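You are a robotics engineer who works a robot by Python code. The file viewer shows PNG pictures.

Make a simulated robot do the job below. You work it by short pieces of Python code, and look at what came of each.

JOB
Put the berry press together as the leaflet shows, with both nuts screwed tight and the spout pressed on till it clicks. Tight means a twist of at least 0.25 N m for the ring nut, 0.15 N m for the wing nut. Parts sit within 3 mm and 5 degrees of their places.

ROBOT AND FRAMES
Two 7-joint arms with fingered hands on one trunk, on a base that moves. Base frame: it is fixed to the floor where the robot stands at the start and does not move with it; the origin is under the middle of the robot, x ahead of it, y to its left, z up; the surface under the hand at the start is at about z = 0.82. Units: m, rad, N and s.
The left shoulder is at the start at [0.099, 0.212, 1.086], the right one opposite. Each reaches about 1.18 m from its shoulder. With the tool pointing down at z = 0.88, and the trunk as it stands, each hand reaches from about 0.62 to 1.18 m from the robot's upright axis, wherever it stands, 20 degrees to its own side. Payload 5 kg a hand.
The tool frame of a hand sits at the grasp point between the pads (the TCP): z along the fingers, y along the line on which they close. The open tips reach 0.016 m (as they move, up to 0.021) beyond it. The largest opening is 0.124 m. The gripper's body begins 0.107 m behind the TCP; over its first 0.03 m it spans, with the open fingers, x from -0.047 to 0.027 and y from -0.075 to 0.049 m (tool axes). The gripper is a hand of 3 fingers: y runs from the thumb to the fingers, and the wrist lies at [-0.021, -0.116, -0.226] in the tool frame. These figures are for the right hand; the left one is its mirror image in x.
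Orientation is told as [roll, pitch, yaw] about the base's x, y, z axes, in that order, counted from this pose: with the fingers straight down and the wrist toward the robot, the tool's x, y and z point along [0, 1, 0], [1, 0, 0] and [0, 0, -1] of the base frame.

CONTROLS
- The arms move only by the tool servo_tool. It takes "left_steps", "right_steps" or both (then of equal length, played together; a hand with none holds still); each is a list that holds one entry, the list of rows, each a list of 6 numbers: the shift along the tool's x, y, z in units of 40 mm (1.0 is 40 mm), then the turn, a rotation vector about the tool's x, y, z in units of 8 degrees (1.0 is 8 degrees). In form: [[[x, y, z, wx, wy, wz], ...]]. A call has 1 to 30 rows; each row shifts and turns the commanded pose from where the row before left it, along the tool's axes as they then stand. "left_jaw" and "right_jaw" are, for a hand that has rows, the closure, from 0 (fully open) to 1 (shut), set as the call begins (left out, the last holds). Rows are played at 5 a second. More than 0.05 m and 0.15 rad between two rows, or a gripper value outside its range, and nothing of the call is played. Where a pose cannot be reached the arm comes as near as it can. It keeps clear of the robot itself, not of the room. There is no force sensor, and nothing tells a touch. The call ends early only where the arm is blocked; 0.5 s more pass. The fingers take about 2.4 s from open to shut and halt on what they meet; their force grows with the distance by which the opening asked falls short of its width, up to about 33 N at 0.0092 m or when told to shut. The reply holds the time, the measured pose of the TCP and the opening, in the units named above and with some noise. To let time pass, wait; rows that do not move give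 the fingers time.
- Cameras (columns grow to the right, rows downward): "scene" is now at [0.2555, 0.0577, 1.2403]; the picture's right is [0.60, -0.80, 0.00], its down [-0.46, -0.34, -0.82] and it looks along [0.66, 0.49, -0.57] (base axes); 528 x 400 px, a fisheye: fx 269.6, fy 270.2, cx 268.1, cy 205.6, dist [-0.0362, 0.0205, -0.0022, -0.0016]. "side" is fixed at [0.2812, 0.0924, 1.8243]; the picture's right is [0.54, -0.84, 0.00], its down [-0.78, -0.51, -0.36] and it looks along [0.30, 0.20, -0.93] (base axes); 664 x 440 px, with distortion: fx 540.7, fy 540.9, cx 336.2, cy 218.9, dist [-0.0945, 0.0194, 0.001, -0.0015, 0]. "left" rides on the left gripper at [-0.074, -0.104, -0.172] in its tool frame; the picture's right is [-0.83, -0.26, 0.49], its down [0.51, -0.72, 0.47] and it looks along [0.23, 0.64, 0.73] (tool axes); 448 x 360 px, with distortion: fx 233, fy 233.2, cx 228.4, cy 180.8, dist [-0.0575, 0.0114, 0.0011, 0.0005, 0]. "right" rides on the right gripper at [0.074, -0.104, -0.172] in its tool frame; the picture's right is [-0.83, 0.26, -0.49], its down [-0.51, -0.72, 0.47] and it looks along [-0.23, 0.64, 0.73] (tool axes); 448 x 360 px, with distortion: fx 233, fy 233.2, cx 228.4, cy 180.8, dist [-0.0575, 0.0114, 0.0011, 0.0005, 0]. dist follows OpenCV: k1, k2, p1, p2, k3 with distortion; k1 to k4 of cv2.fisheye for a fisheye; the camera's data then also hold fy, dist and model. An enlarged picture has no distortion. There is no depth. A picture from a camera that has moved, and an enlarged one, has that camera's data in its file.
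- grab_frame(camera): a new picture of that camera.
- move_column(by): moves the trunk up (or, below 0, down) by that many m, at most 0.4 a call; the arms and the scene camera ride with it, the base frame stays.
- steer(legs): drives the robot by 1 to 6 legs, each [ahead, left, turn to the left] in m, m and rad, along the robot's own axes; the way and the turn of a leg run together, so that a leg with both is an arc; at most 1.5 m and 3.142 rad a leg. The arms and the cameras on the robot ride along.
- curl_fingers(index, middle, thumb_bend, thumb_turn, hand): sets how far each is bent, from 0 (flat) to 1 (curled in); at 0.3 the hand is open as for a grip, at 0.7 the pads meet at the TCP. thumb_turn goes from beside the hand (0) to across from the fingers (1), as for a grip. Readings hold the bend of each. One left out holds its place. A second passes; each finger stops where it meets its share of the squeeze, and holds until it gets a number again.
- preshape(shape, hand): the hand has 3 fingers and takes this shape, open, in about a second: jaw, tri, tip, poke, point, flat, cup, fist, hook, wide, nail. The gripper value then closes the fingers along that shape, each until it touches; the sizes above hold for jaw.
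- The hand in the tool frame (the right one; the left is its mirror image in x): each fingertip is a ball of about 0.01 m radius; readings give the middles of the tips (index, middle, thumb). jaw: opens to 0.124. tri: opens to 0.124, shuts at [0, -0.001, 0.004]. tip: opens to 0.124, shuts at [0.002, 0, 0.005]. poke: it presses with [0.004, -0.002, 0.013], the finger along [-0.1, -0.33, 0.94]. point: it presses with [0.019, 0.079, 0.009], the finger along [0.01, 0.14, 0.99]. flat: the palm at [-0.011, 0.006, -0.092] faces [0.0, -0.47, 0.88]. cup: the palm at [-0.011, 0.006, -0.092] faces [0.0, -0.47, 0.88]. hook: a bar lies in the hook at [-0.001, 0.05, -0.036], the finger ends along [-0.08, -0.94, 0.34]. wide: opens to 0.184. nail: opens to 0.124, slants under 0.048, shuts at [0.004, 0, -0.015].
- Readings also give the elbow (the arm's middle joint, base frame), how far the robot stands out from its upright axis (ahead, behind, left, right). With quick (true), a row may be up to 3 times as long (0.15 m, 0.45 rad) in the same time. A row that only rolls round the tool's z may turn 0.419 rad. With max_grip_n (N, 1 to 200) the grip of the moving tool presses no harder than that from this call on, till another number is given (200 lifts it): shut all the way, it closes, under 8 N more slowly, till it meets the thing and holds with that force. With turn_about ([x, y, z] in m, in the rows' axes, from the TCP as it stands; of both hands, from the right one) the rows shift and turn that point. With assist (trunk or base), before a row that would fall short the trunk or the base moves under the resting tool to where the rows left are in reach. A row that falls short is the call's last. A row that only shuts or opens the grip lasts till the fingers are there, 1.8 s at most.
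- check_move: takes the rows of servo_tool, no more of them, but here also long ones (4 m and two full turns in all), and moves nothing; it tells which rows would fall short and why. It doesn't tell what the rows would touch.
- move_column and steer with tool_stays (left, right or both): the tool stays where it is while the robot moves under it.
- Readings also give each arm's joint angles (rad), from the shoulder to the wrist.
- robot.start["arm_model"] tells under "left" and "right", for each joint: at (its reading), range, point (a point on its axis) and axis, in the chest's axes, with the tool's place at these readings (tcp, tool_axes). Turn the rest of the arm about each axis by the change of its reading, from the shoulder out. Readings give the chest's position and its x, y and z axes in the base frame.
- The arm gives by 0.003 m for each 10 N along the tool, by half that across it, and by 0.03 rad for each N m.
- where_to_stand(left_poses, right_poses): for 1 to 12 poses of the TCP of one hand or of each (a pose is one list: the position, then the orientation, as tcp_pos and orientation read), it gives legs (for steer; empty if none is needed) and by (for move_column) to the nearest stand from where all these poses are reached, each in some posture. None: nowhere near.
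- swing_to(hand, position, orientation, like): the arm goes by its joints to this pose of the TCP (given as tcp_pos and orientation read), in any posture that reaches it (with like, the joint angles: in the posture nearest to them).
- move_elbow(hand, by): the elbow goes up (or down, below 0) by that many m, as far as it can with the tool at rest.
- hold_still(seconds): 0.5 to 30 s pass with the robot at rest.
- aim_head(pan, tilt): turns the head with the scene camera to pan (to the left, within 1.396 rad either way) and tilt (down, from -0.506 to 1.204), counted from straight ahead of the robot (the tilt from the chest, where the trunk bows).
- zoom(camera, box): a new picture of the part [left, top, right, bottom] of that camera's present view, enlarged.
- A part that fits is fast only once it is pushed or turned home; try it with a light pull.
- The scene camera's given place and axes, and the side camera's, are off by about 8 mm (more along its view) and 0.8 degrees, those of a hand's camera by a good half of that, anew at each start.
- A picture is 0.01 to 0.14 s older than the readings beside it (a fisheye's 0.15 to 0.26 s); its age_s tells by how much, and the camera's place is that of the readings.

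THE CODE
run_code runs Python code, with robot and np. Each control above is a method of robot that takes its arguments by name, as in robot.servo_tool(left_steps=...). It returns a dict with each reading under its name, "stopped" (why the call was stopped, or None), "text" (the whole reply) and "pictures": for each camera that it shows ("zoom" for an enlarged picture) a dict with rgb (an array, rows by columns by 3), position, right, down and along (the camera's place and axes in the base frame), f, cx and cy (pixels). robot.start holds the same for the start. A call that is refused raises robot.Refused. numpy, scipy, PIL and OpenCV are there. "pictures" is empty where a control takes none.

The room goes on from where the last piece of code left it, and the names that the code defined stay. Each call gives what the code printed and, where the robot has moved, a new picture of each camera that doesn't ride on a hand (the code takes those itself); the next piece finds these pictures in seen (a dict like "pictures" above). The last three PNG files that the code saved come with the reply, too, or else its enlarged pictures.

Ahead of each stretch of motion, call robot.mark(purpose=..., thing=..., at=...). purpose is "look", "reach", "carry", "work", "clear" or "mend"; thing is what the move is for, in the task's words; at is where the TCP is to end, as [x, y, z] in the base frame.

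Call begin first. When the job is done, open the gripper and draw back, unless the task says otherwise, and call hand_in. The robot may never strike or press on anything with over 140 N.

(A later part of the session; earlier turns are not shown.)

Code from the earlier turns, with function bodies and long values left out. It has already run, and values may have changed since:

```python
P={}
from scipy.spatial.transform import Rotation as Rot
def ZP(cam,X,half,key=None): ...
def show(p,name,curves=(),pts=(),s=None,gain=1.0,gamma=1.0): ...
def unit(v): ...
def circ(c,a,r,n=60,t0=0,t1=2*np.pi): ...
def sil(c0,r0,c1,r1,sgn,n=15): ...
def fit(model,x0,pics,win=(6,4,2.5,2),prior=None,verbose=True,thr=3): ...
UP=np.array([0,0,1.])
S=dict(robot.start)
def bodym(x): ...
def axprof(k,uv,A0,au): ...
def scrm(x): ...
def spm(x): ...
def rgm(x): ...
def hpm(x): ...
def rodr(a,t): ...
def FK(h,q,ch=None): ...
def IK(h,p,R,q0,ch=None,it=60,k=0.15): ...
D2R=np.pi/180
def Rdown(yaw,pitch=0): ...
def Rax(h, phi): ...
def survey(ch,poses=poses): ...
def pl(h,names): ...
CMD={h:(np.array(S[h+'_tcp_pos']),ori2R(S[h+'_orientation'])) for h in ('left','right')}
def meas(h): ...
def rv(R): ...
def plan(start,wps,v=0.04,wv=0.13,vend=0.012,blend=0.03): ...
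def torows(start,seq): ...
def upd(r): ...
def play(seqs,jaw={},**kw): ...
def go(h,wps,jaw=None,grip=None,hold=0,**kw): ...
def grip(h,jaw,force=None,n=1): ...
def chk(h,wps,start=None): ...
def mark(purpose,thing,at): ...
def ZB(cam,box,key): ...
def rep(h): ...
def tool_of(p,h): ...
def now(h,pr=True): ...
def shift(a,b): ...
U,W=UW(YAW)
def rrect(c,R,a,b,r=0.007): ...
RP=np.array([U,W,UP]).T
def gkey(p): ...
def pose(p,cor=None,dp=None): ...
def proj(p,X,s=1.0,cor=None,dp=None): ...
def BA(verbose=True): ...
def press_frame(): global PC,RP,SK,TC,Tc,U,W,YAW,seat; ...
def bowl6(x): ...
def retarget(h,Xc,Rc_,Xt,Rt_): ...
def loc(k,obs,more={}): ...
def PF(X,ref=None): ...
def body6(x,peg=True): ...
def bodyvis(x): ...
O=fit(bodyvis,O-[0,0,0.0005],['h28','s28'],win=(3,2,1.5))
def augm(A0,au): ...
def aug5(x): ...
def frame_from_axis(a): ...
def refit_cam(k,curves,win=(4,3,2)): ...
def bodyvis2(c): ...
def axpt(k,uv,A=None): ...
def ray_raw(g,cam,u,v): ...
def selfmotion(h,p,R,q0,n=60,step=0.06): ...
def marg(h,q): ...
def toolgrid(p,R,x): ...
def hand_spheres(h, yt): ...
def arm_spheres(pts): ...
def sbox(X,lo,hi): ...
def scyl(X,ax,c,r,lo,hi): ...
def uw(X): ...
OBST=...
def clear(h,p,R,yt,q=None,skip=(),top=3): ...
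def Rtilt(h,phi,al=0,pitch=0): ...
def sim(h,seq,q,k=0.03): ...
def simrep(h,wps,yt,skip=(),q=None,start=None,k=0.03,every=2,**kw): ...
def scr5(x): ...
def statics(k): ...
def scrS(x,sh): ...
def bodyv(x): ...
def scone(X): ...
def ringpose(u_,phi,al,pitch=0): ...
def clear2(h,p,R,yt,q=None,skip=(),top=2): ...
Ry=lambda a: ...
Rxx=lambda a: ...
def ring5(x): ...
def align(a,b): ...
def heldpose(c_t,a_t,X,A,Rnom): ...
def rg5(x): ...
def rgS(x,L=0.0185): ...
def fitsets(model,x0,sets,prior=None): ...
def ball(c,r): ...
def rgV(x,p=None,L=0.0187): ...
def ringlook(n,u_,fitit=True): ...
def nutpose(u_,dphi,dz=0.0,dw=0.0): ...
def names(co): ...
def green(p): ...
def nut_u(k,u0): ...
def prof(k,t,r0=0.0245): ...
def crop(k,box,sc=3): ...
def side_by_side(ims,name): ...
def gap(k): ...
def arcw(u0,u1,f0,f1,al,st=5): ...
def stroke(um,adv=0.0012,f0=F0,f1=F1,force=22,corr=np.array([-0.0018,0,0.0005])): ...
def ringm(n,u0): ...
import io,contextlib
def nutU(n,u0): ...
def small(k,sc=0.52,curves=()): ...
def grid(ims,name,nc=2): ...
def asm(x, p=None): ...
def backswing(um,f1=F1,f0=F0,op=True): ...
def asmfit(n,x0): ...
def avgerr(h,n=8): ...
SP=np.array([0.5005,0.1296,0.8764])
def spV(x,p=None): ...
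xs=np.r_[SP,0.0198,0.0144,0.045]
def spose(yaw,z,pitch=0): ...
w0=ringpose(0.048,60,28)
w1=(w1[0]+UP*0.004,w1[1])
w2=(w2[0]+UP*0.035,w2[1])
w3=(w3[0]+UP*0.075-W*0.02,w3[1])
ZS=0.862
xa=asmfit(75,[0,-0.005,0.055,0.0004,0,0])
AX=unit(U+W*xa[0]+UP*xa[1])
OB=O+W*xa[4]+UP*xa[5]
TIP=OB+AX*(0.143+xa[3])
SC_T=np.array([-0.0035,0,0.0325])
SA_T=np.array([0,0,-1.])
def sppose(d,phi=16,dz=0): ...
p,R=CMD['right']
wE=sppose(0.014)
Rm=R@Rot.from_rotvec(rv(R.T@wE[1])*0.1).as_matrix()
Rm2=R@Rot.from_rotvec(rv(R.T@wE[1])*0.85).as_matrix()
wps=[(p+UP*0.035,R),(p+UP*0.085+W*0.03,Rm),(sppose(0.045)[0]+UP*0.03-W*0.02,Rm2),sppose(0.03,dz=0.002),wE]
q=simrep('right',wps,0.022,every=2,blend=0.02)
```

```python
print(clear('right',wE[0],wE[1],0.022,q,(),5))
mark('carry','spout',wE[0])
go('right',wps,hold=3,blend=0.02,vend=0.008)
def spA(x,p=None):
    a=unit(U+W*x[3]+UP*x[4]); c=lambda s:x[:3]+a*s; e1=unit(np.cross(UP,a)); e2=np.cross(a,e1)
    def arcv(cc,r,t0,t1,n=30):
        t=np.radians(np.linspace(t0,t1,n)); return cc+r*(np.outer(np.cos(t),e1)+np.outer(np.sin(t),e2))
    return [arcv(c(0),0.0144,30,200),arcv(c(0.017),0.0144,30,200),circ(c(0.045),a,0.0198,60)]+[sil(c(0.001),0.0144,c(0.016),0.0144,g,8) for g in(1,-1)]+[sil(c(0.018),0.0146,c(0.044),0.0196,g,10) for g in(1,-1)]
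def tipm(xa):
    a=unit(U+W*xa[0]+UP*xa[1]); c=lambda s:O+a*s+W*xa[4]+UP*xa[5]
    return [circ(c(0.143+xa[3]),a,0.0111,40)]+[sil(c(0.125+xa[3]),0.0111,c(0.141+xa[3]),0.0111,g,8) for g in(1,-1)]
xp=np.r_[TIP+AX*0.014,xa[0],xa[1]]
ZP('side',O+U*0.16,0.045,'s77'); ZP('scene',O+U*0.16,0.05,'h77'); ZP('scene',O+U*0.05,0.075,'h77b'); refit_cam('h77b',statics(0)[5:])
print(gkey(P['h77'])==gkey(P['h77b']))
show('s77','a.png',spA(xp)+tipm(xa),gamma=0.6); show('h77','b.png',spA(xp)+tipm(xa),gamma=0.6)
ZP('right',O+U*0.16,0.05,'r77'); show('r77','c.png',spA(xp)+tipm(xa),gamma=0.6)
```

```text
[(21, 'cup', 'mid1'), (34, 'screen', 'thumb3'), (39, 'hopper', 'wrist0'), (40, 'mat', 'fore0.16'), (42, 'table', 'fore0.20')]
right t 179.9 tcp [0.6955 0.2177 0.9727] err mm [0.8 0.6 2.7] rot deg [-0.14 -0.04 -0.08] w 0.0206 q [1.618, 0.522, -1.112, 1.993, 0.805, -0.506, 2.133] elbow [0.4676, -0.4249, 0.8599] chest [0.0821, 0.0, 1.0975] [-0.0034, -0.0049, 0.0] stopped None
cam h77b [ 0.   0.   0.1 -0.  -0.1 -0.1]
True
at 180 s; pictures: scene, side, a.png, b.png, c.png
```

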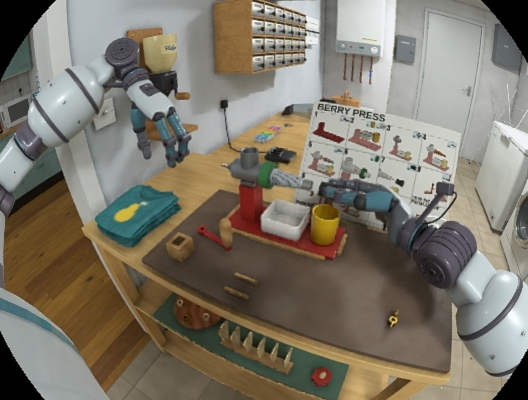

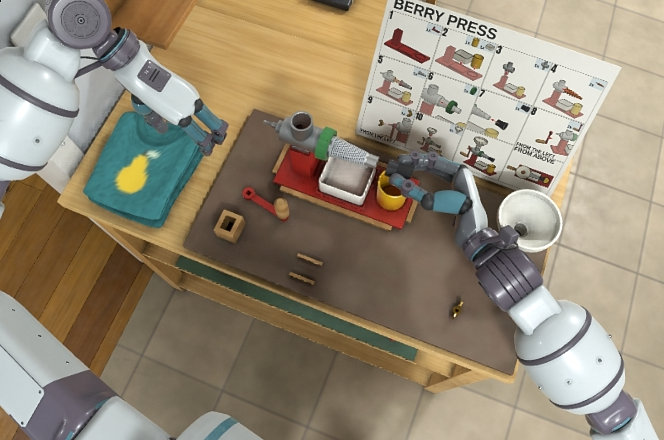

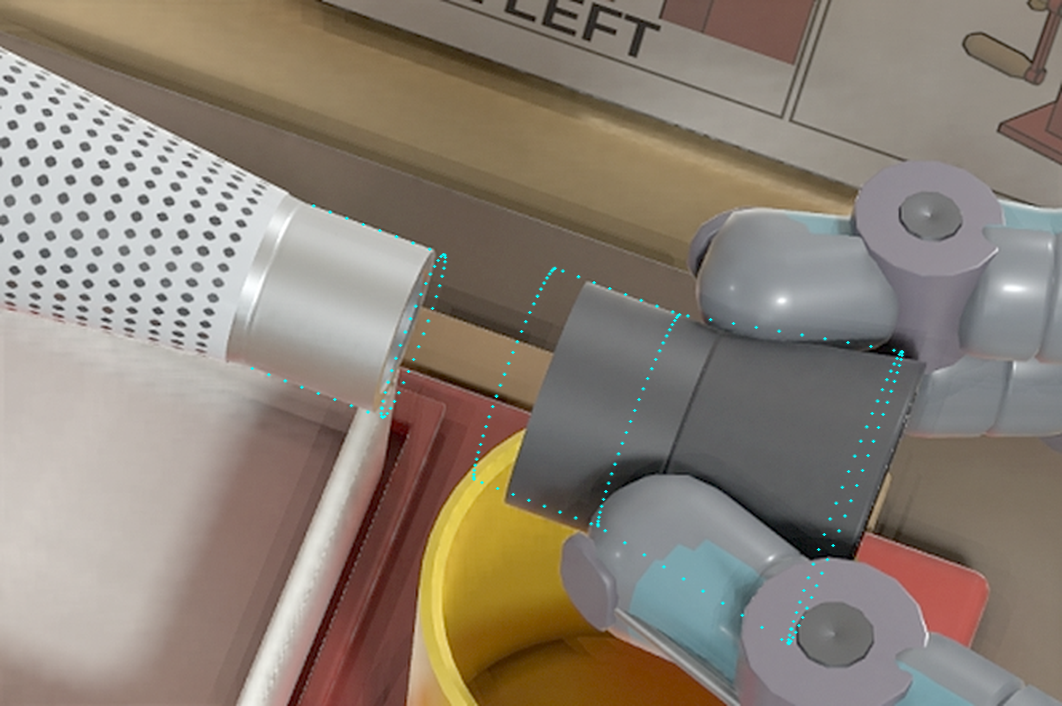

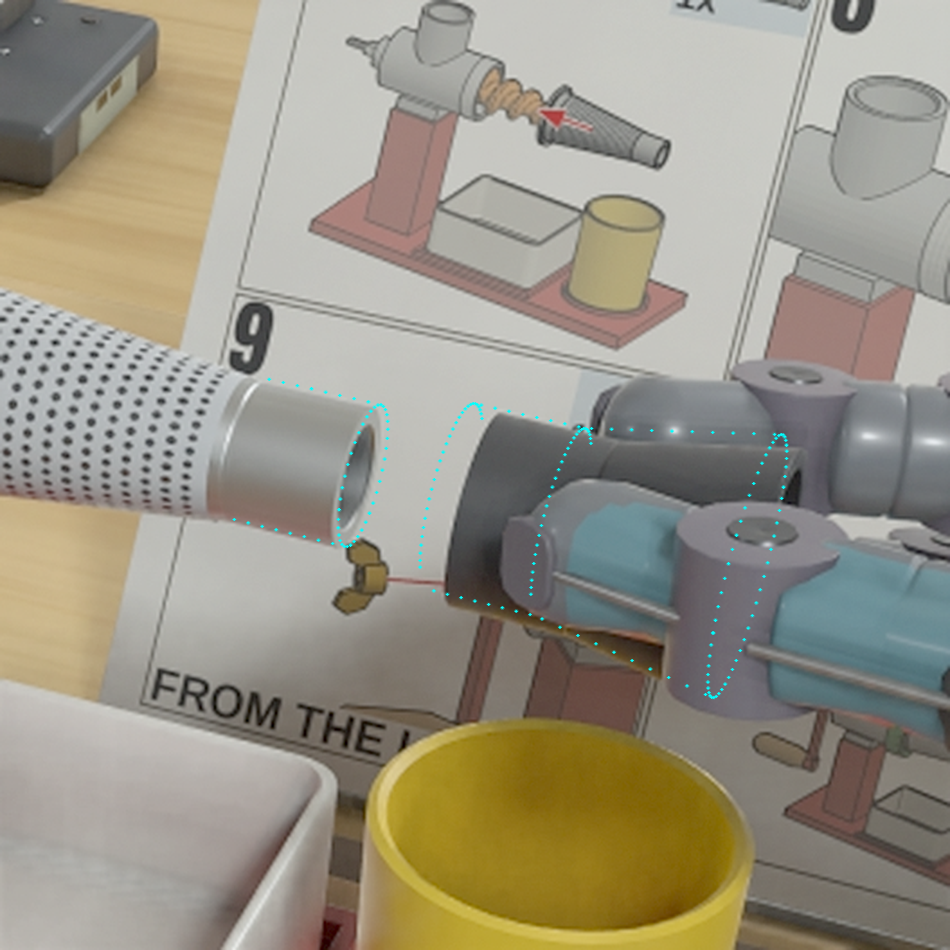

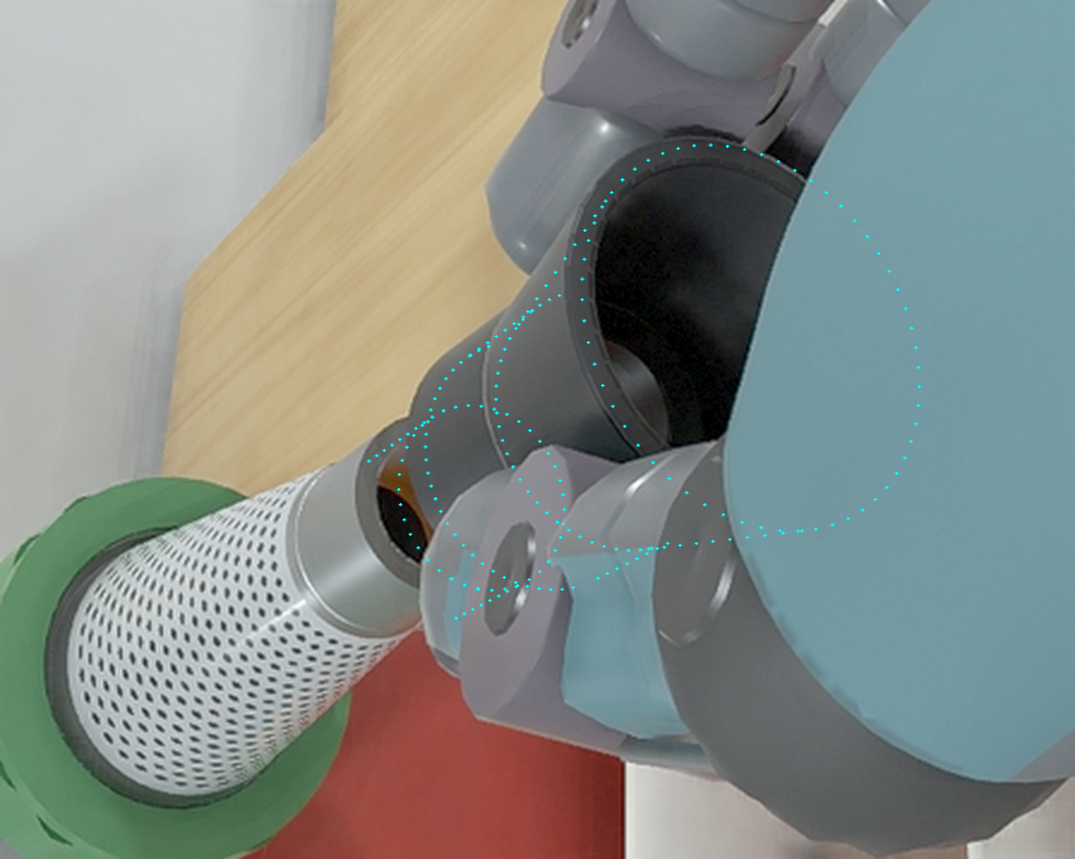

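```python
def spB(x,p=None):
    a=unit(U+W*x[3]+UP*x[4]); c=lambda s:x[:3]+a*s; e1=unit(np.cross(UP,a)); e2=np.cross(a,e1); L1,L2=SPL
    def arcv(cc,r,t0,t1,n=30):
        t=np.radians(np.linspace(t0,t1,n)); return cc+r*(np.outer(np.cos(t),e1)+np.outer(np.sin(t),e2))
    lo,hi=(25,200) if (p is None or p['cam']=='side') else (60,235)
    return [arcv(c(0),0.0144,lo,hi),arcv(c(L1),0.0144,lo,hi),arcv(c(L2),0.0198,lo,hi)]+[sil(c(0.001),0.0144,c(L1-0.001),0.0144,g,8) for g in(1,-1)]+[sil(c(L1+0.001),0.0146,c(L2-0.001),0.0196,g,10) for g in(1,-1)]
def mm(x):
    global SPL
    SPL=x[5:7]; return spB(x)+[spB(x,P['h77'])[0]]
x0=np.r_[xp[:3]+U*0.0045,xp[3:],0.018,0.0435]
xq=fitsets(mm,x0,[('s77',0,[(583,290),(568,330),(545,395),(522,455),(509,494)]),('s77',1,[(718,338),(700,385),(680,435),(668,470)]),('s77',[3,4],[(600,287),(650,304),(700,321),(520,506),(570,522)]),('s77',2,[(924,364),(905,420),(880,490),(858,555)]),('s77',[5,6],[(900,358)]),
 ('h77',7,[(495,418),(475,450),(455,510),(447,570),(449,600)]),('h77',[3,4],[(520,420),(560,430),(585,437),(470,608),(520,618)]),('h77',[5,6],[(620,442),(700,446),(790,449),(580,638),(650,668)])])
SPL=xq[5:7].copy(); xq=xq[:5]; print(PF(xq[:3]),xq[3:]/D2R,SPL)
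def tipB(x,p=None):
    a=unit(U+W*x[3]+UP*x[4]); c=lambda s:x[:3]+a*s
    return [circ(c(0),a,0.0111,60)]+[sil(c(-0.018),0.0111,c(-0.001),0.0111,g,8) for g in(1,-1)]
xt=fit(tipB,np.r_[TIP-U*0.001,xa[0],xa[1]],['s77','h77'],win=(5,3,2),prior=[.003]*3+[.004,.004]); print(PF(xt[:3]),xt[3:]/D2R)
show('s77','a.png',spB(xq)+tipB(xt),gamma=0.6); show('h77','b.png',spB(xq,P['h77'])+tipB(xt),gamma=0.6)
```

```text
fit [ 0.6883  0.2444  0.9661  0.0236 -0.0397  0.0182  0.0441] res [ -1.5  -3.   -4.   -2.   -1.   -1.2  -1.2   0.4  -0.2  -4.4  -4.9  -5.4   2.3   0.7   0.7   0.5   0.3  -1.5   1.1   2.6   6.    7.1   3.4   2.2   0.2   0.6
   1.6   2.   -0.7 -10.   -0.7  -0.3   1.8  -2.2]
[162.5  -3.5  -1.6] [ 1.3497 -2.2772] [0.0182 0.0441]
fit [ 0.6864  0.2644  0.9656 -0.0066 -0.0044] med res 0.34 n 145
[142.5  -1.6  -2.2] [-0.3759 -0.2518]
at 180 s; pictures: a.png, b.png
```

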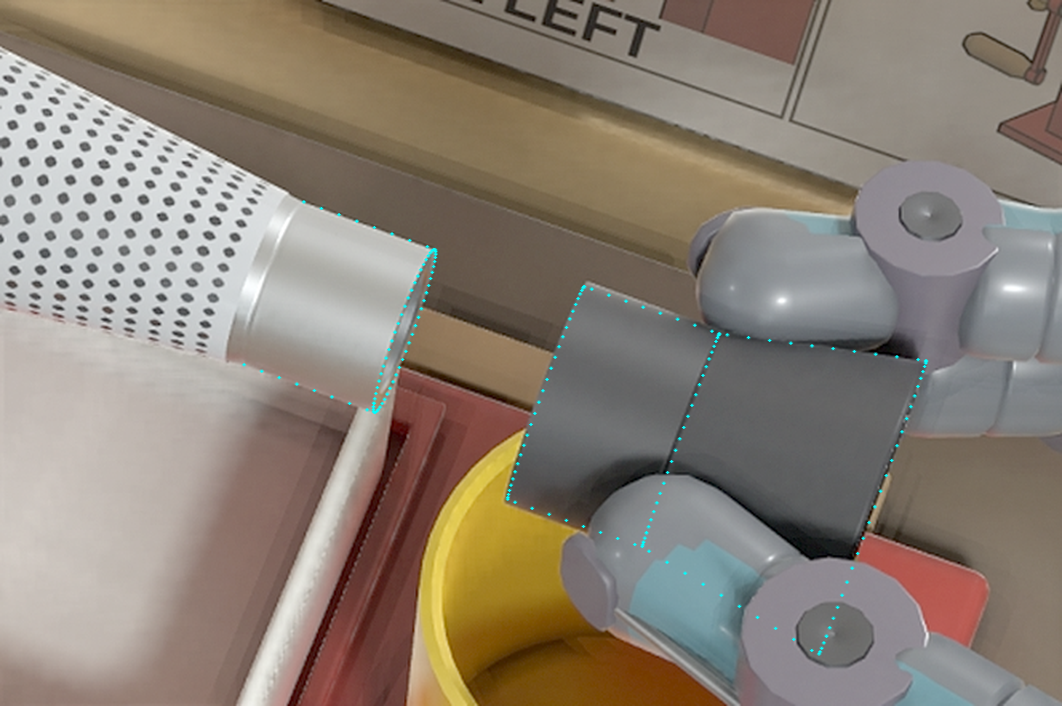

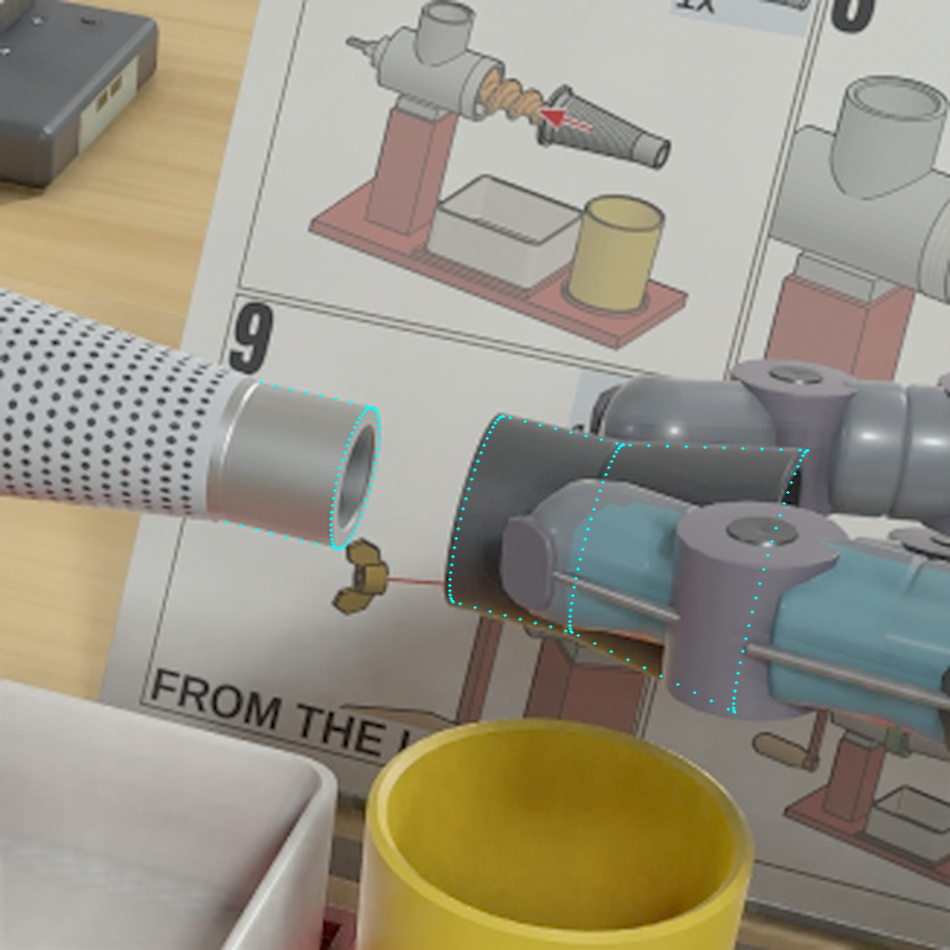

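```python
def spC(x,p=None):
    a=unit(U+W*x[3]+UP*x[4]); c=lambda s:x[:3]+a*s; e1=unit(np.cross(UP,a)); e2=np.cross(a,e1); L1,L2=SPL
    def arcv(cc,r,t0,t1,n=30):
        t=np.radians(np.linspace(t0,t1,n)); return cc+r*(np.outer(np.cos(t),e1)+np.outer(np.sin(t),e2))
    r=x[5]
    if p['cam']=='side': return [arcv(c(0),r,30,195),arcv(c(L1),r,35,140,15),arcv(c(L2),0.0198,35,125,20),sil(c(0.001),r,c(0.013),r,-1,14),sil(c(0.001),r,c(0.010),r,1,12)]
    return [arcv(c(0),r,65,230),sil(c(0.001),r,c(0.013),r,-1,14),sil(c(0.001),r,c(0.012),r,1,14),sil(c(L1+0.002),r+0.0004,c(L2-0.002),0.0194,-1,14),sil(c(L1+0.002),r+0.0004,c(L1+0.014),r+0.0029,1,10)]
xq2=fit(spC,np.r_[xq,0.0144],['s77','h77'],win=(3,2,2),prior=[.003]*3+[.03,.03,.0005],thr=2); print(PF(xq2[:3]),xq2[3:5]/D2R,xq2[5])
show('s77','a.png',spC(xq2,P['s77'])+tipB(xt),gamma=0.6); show('h77','b.png',spC(xq2,P['h77'])+tipB(xt),gamma=0.6)
```

```text
fit [ 0.6882  0.2445  0.9661  0.0038 -0.0229  0.0148] med res 0.4 n 160
[162.4  -3.6  -1.6] [ 0.2179 -1.3102] 0.014809478025040559
at 180 s; pictures: a.png, b.png
```

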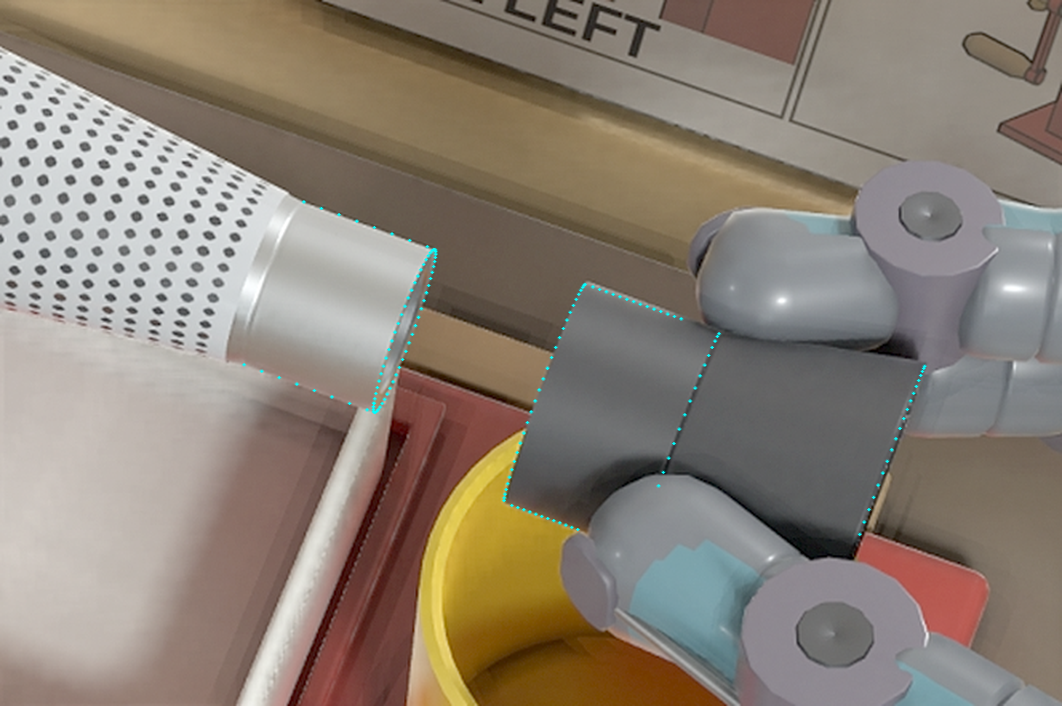

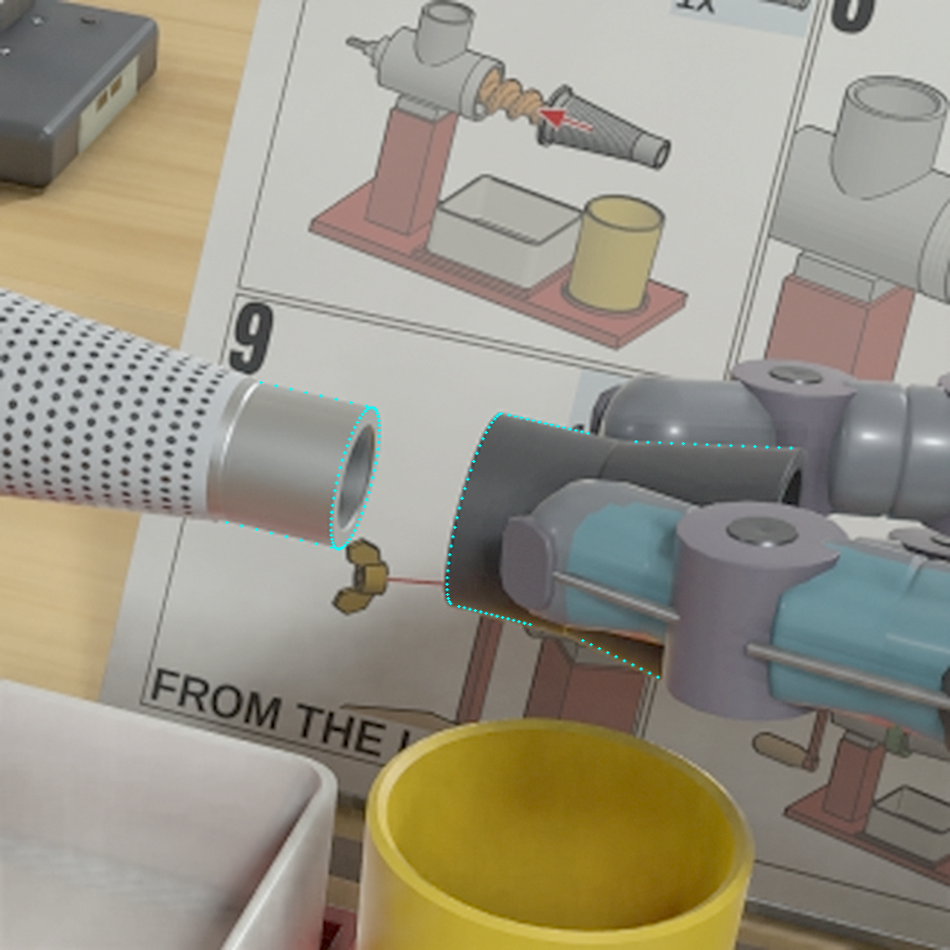

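```python
AT=unit(U-W*0.011-UP*0.008); TIP=xt[:3].copy()
aq=unit(U+W*xq2[3]+UP*xq2[4])
w1=retarget('right',xq2[:3],frame_from_axis(aq),TIP+AT*0.010,frame_from_axis(AT)); w2=(w1[0]-AT*0.0075,w1[1])
mark('carry','spout',w2[0])
go('right',[w1,w2],hold=3,v=0.008,vend=0.004,blend=0.002)
def splook(n,d,ft=True):
    ZP('side',O+U*0.15,0.045,'s%d'%n); ZP('scene',O+U*0.15,0.05,'h%d'%n); ZP('scene',O+U*0.05,0.075,'h%db'%n)
    with contextlib.redirect_stdout(io.StringIO()): refit_cam('h%db'%n,statics(0)[5:])
    x=np.r_[TIP+AT*d,-0.011,-0.008,0.0148]
    if ft: x=fit(spC,x,['s%d'%n,'h%d'%n],win=(6,4,2,2),prior=[.003]*3+[.03,.03,.0002],thr=2); print('spout',PF(x[:3]),x[3:5]/D2R,'rel tip',np.round((x[:3]-TIP)@RP*1000,1))
    show('s%d'%n,'a.png',spC(x,P['s%d'%n])+tipB(xt),gamma=0.6); show('h%d'%n,'b.png',spC(x,P['h%d'%n])+tipB(xt),gamma=0.6); return x
xq3=splook(78,0.0025)
```

```text
right t 181.2 tcp [0.6924 0.2349 0.9726] err mm [-0.6  0.4  2.8] rot deg [-0.25  0.13  0.12] w 0.0206 q [1.604, 0.476, -1.096, 1.988, 0.75, -0.562, 2.155] elbow [0.4727, -0.4067, 0.8519] chest [0.082, 0.0001, 1.0975] [-0.0034, -0.0049, 0.0] stopped None
fit [ 0.6883  0.2628  0.9641 -0.0169 -0.0066  0.0151] med res 0.44 n 164
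spout [144.4  -0.1  -3.7] [-0.9674 -0.3802] rel tip [ 1.9  1.6 -1.5]
at 181 s; pictures: scene, side, a.png, b.png
```

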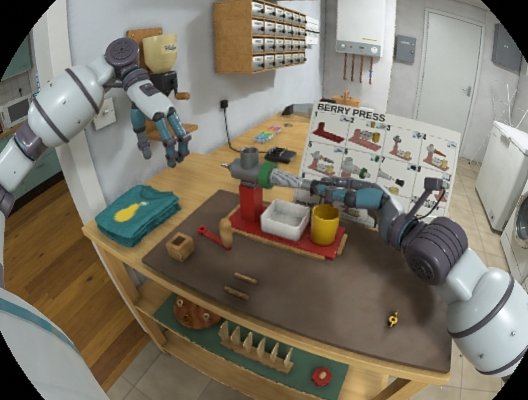

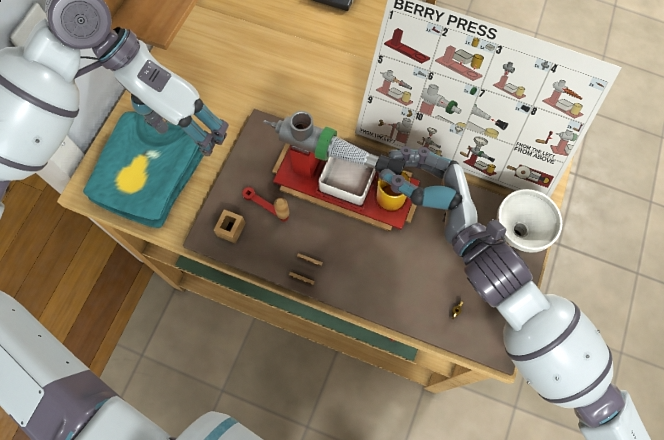

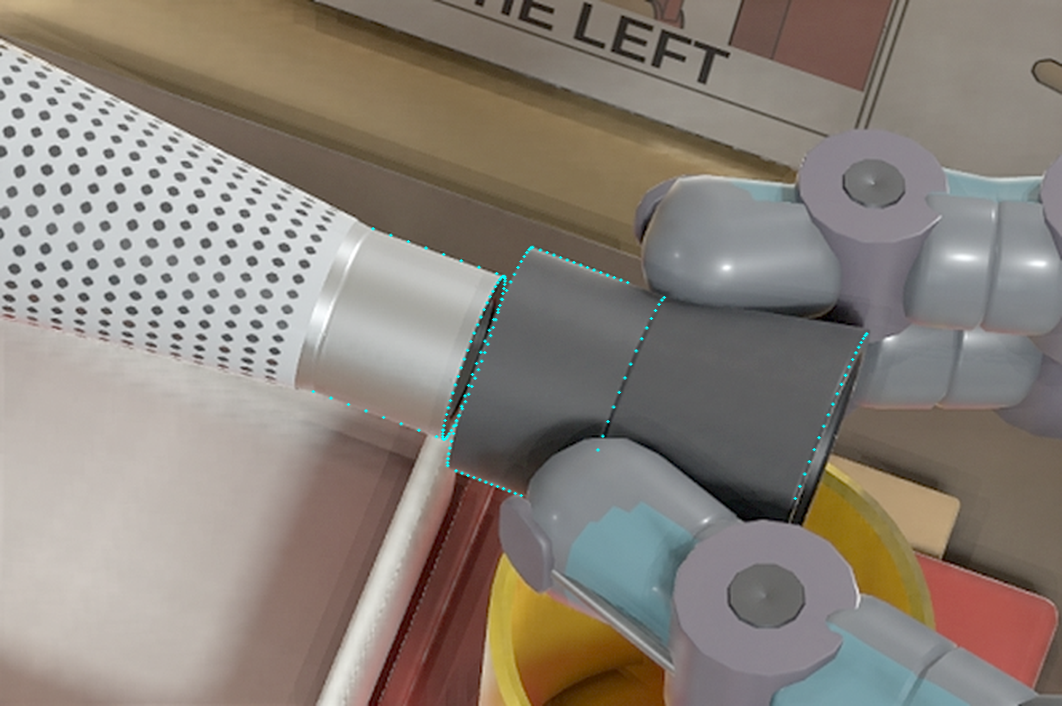

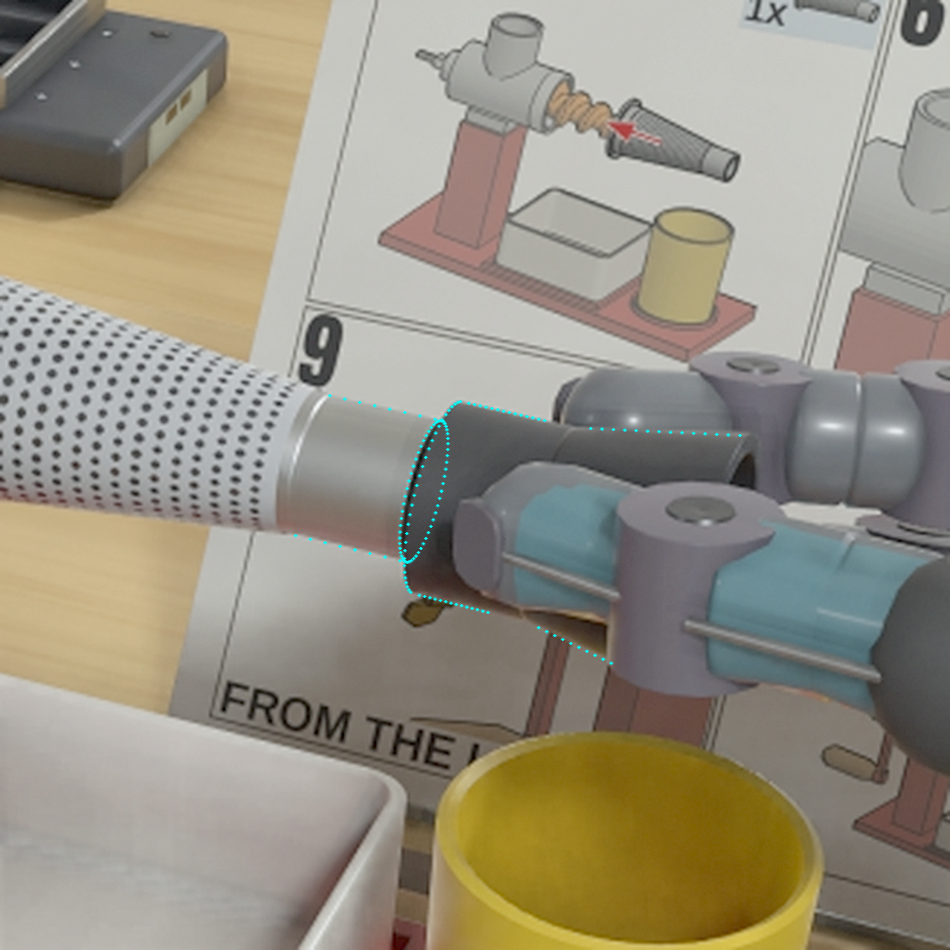

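```python
p,R=CMD['right']; p1=p-W*0.0014+UP*0.0014; p2=p1-AT*0.012
mark('work','spout',p2)
go('right',[(p1,R),(p2,R)],jaw=1,grip=28,hold=3,v=0.004,vend=0.004,blend=0)
xq4=splook(79,-0.010); avgerr('right',1); print(S['right_fingertips'])
```

```text
right t 182.8 tcp [0.6896 0.2467 0.9744] err mm [0.1 0.6 3.1] rot deg [-0.25  0.13  0.12] w 0.0211 q [1.597, 0.452, -1.091, 1.986, 0.73, -0.579, 2.164] elbow [0.4737, -0.3927, 0.8464] chest [0.082, 0.0002, 1.0975] [-0.0034, -0.0049, 0.0] stopped None
fit [ 0.6852  0.2733  0.9656 -0.0232  0.0008  0.0149] med res 0.26 n 174
spout [133.5  -1.1  -2.2] [-1.329  0.047] rel tip [-9.   0.5  0. ]
err in press frame mm/deg [-0.41  0.24  3.53 -0.15 -0.1  -0.09] sd [0. 0. 0. 0. 0. 0.]
[[0.0096, 0.0174, 0.0047], [-0.0144, 0.0181, 0.0051], [0.0005, -0.0239, 0.0035]]
at 183 s; pictures: scene, side, a.png, b.png
```

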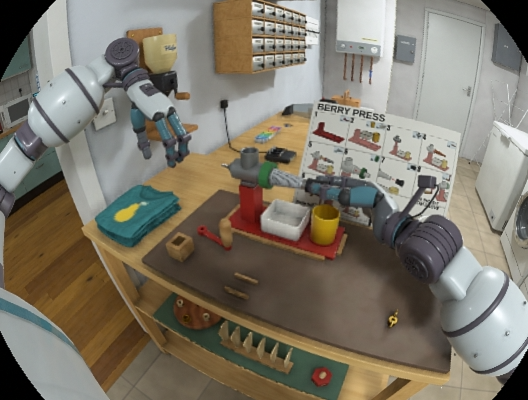

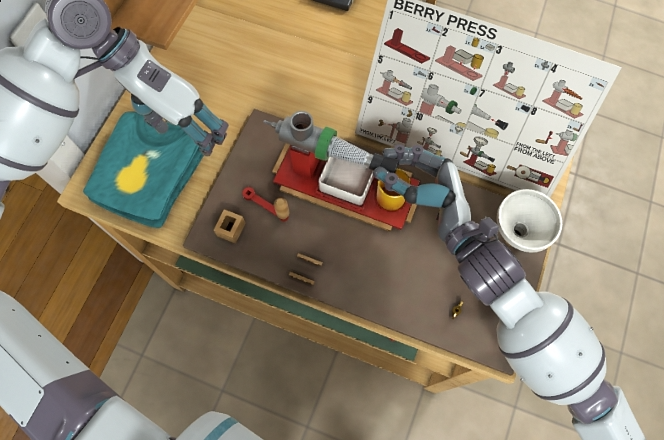

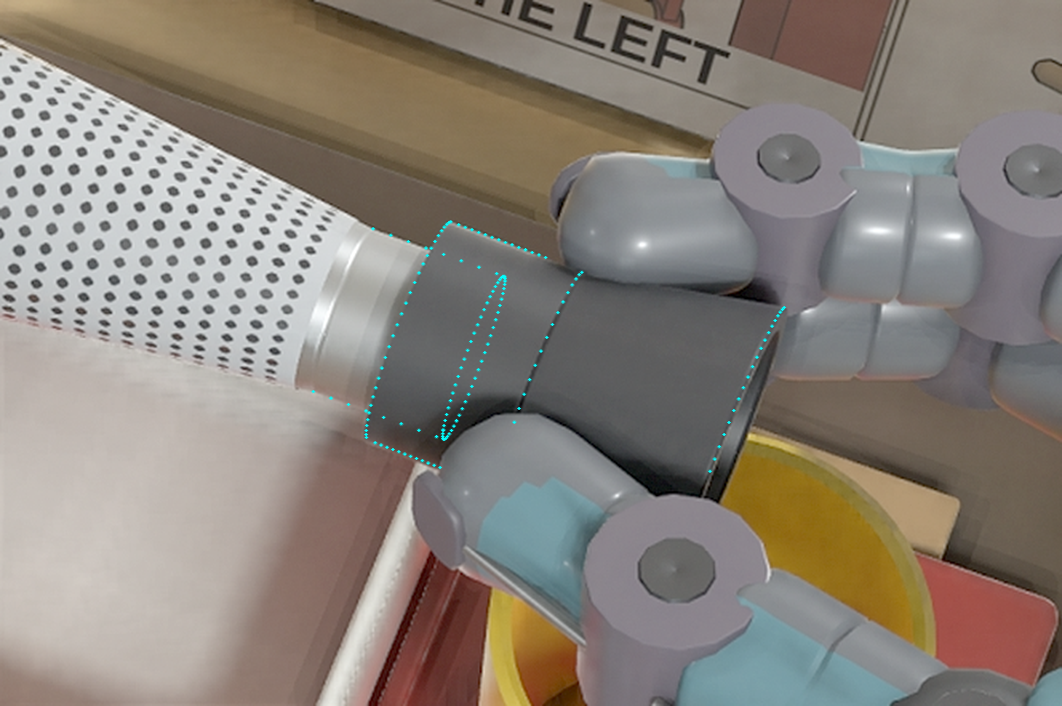

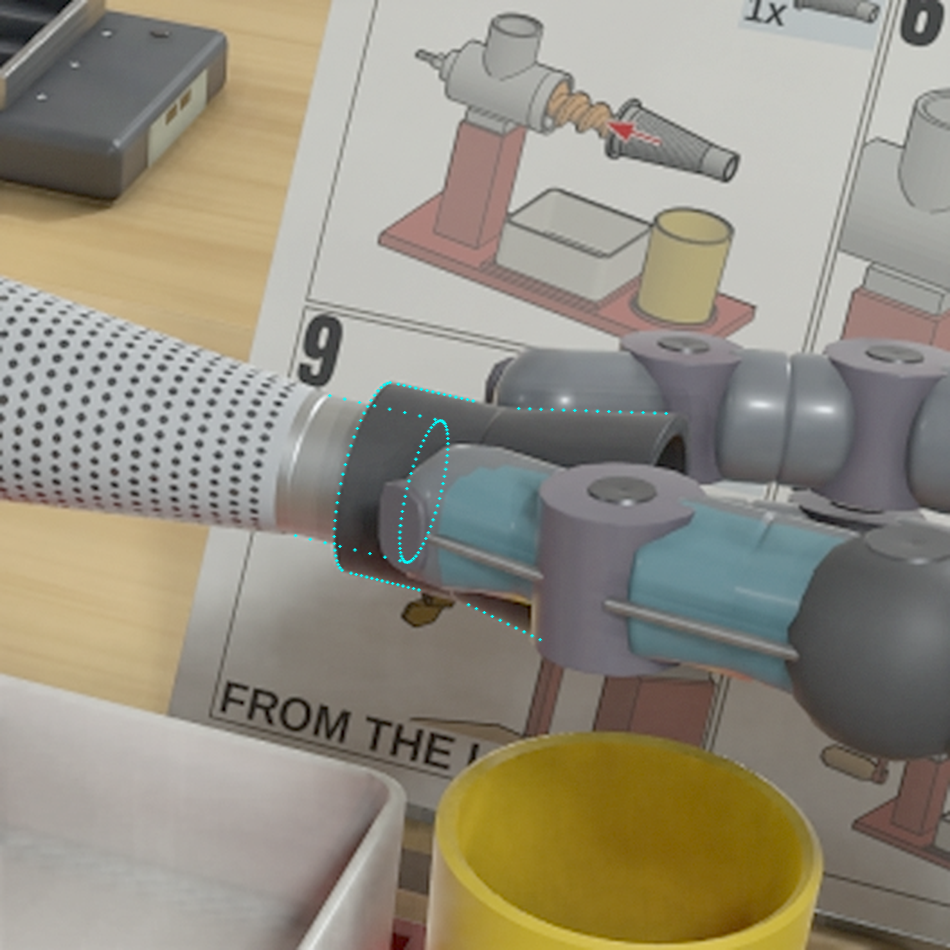

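```python
p,R=CMD['right']; p2=p-AT*0.008
mark('work','spout',p2)
go('right',[(p2,R)],hold=3,v=0.003,vend=0.003,blend=0)
xq5=splook(80,-0.015); avgerr('right',1); print(S['right_fingertips'])
```

```text
right t 184.1 tcp [0.6897 0.2527 0.9734] err mm [ 1.7 -1.2  2. ] rot deg [-0.08  0.1   0.07] w 0.021 q [1.6, 0.44, -1.096, 1.979, 0.716, -0.581, 2.175] elbow [0.4773, -0.3851, 0.8459] chest [0.0837, -0.0006, 1.0986] [-0.0034, -0.0049, 0.0] stopped None
fit [ 0.6852  0.2786  0.966  -0.0041 -0.0112  0.0149] med res 0.29 n 171
spout [128.3  -0.2  -1.7] [-0.2338 -0.6407] rel tip [-14.2   1.5   0.4]
err in press frame mm/deg [ 2.72  0.73  3.55 -0.05 -0.09 -0.05] sd [0. 0. 0. 0. 0. 0.]
[[0.0096, 0.0174, 0.0047], [-0.0148, 0.0187, 0.0052], [-0.0002, -0.0226, 0.0027]]
at 184 s; pictures: scene, side, a.png, b.png
```

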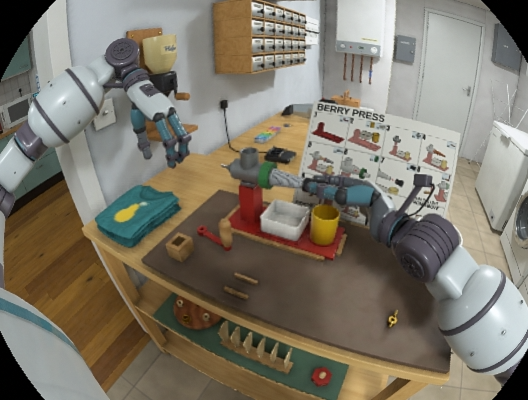

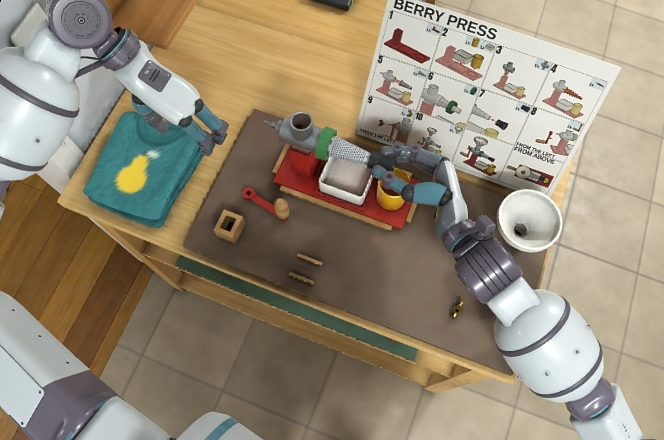

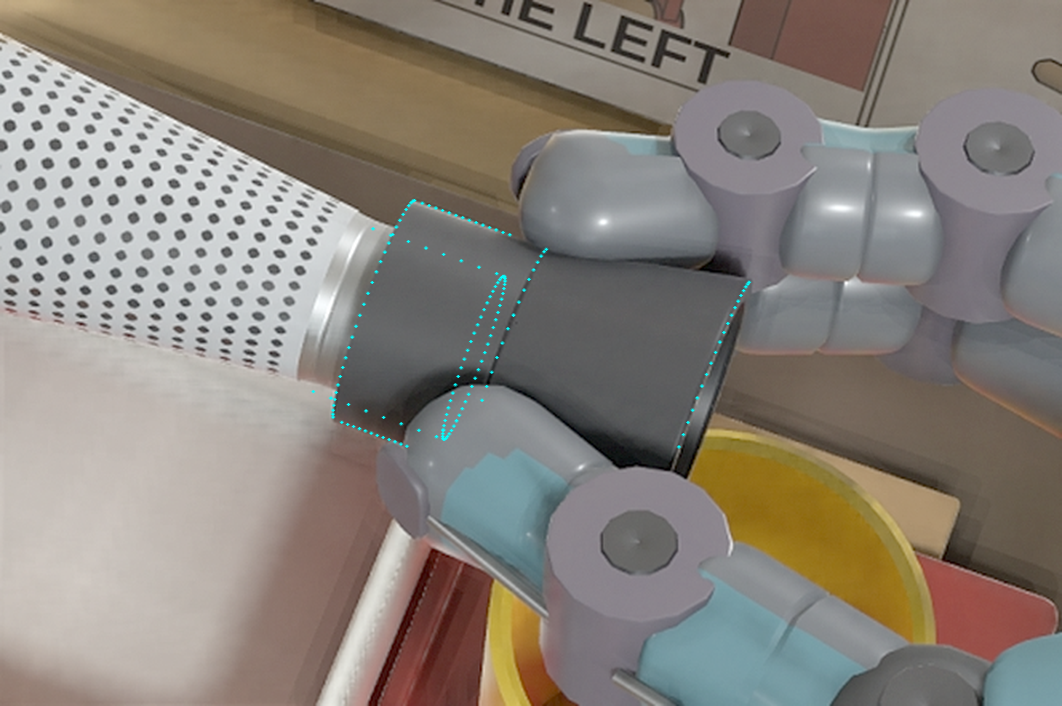

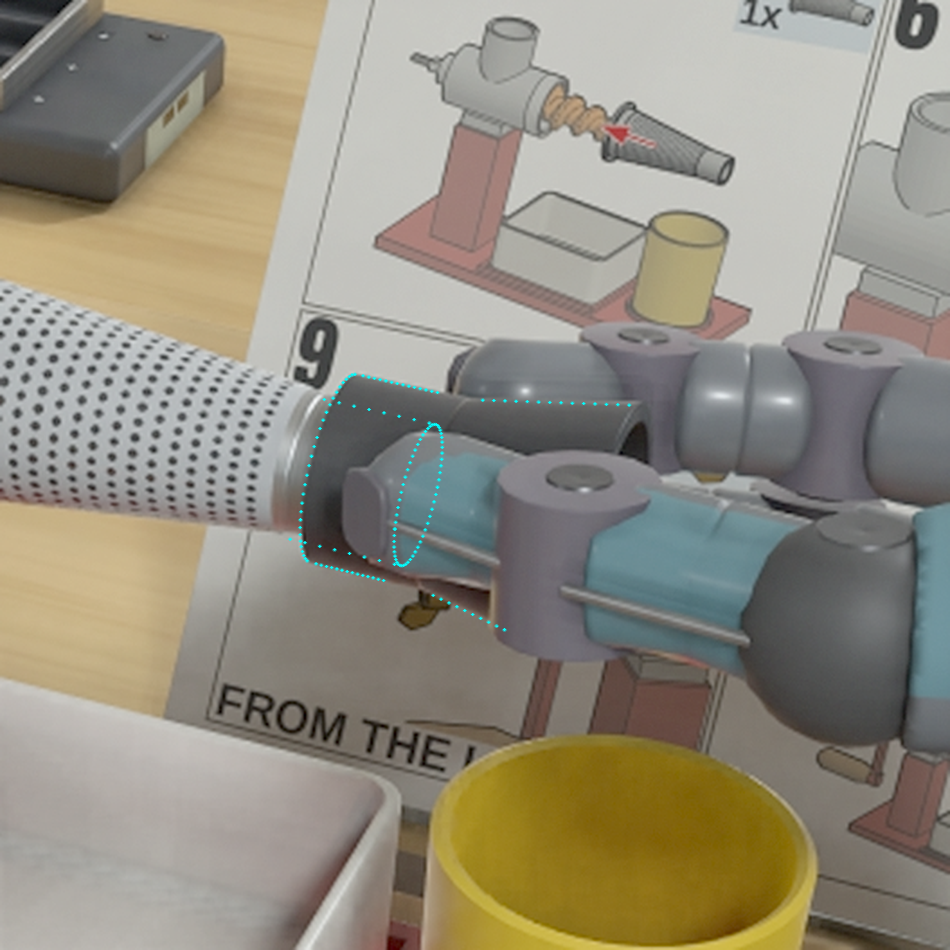

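```python
p,R=CMD['right']; p2=p-AT*0.004
mark('work','spout',p2)
go('right',[(p2,R)],hold=3,v=0.002,vend=0.002,blend=0)
xq6=splook(81,-0.016); avgerr('right',1); print(S['right_fingertips'])
```

```text
right t 185.4 tcp [0.6901 0.2527 0.974 ] err mm [ 2.8 -5.2  2.6] rot deg [-0.08  0.1   0.02] w 0.0209 q [1.597, 0.436, -1.096, 1.977, 0.712, -0.581, 2.173] elbow [0.4738, -0.3861, 0.8491] chest [0.0825, -0.0011, 1.0987] [-0.0034, -0.0049, 0.0] stopped None
fit [ 0.6854  0.2788  0.9658 -0.0101 -0.0084  0.0149] med res 0.43 n 158
spout [128.1   0.1  -1.9] [-0.5797 -0.4812] rel tip [-14.4   1.8   0.3]
err in press frame mm/deg [ 4.84  1.01  2.25 -0.02 -0.02 -0.07] sd [0. 0. 0. 0. 0. 0.]
[[0.0089, 0.0174, 0.003], [-0.0165, 0.018, 0.0042], [-0.0002, -0.0226, 0.0027]]
at 185 s; pictures: scene, side, a.png, b.png
```

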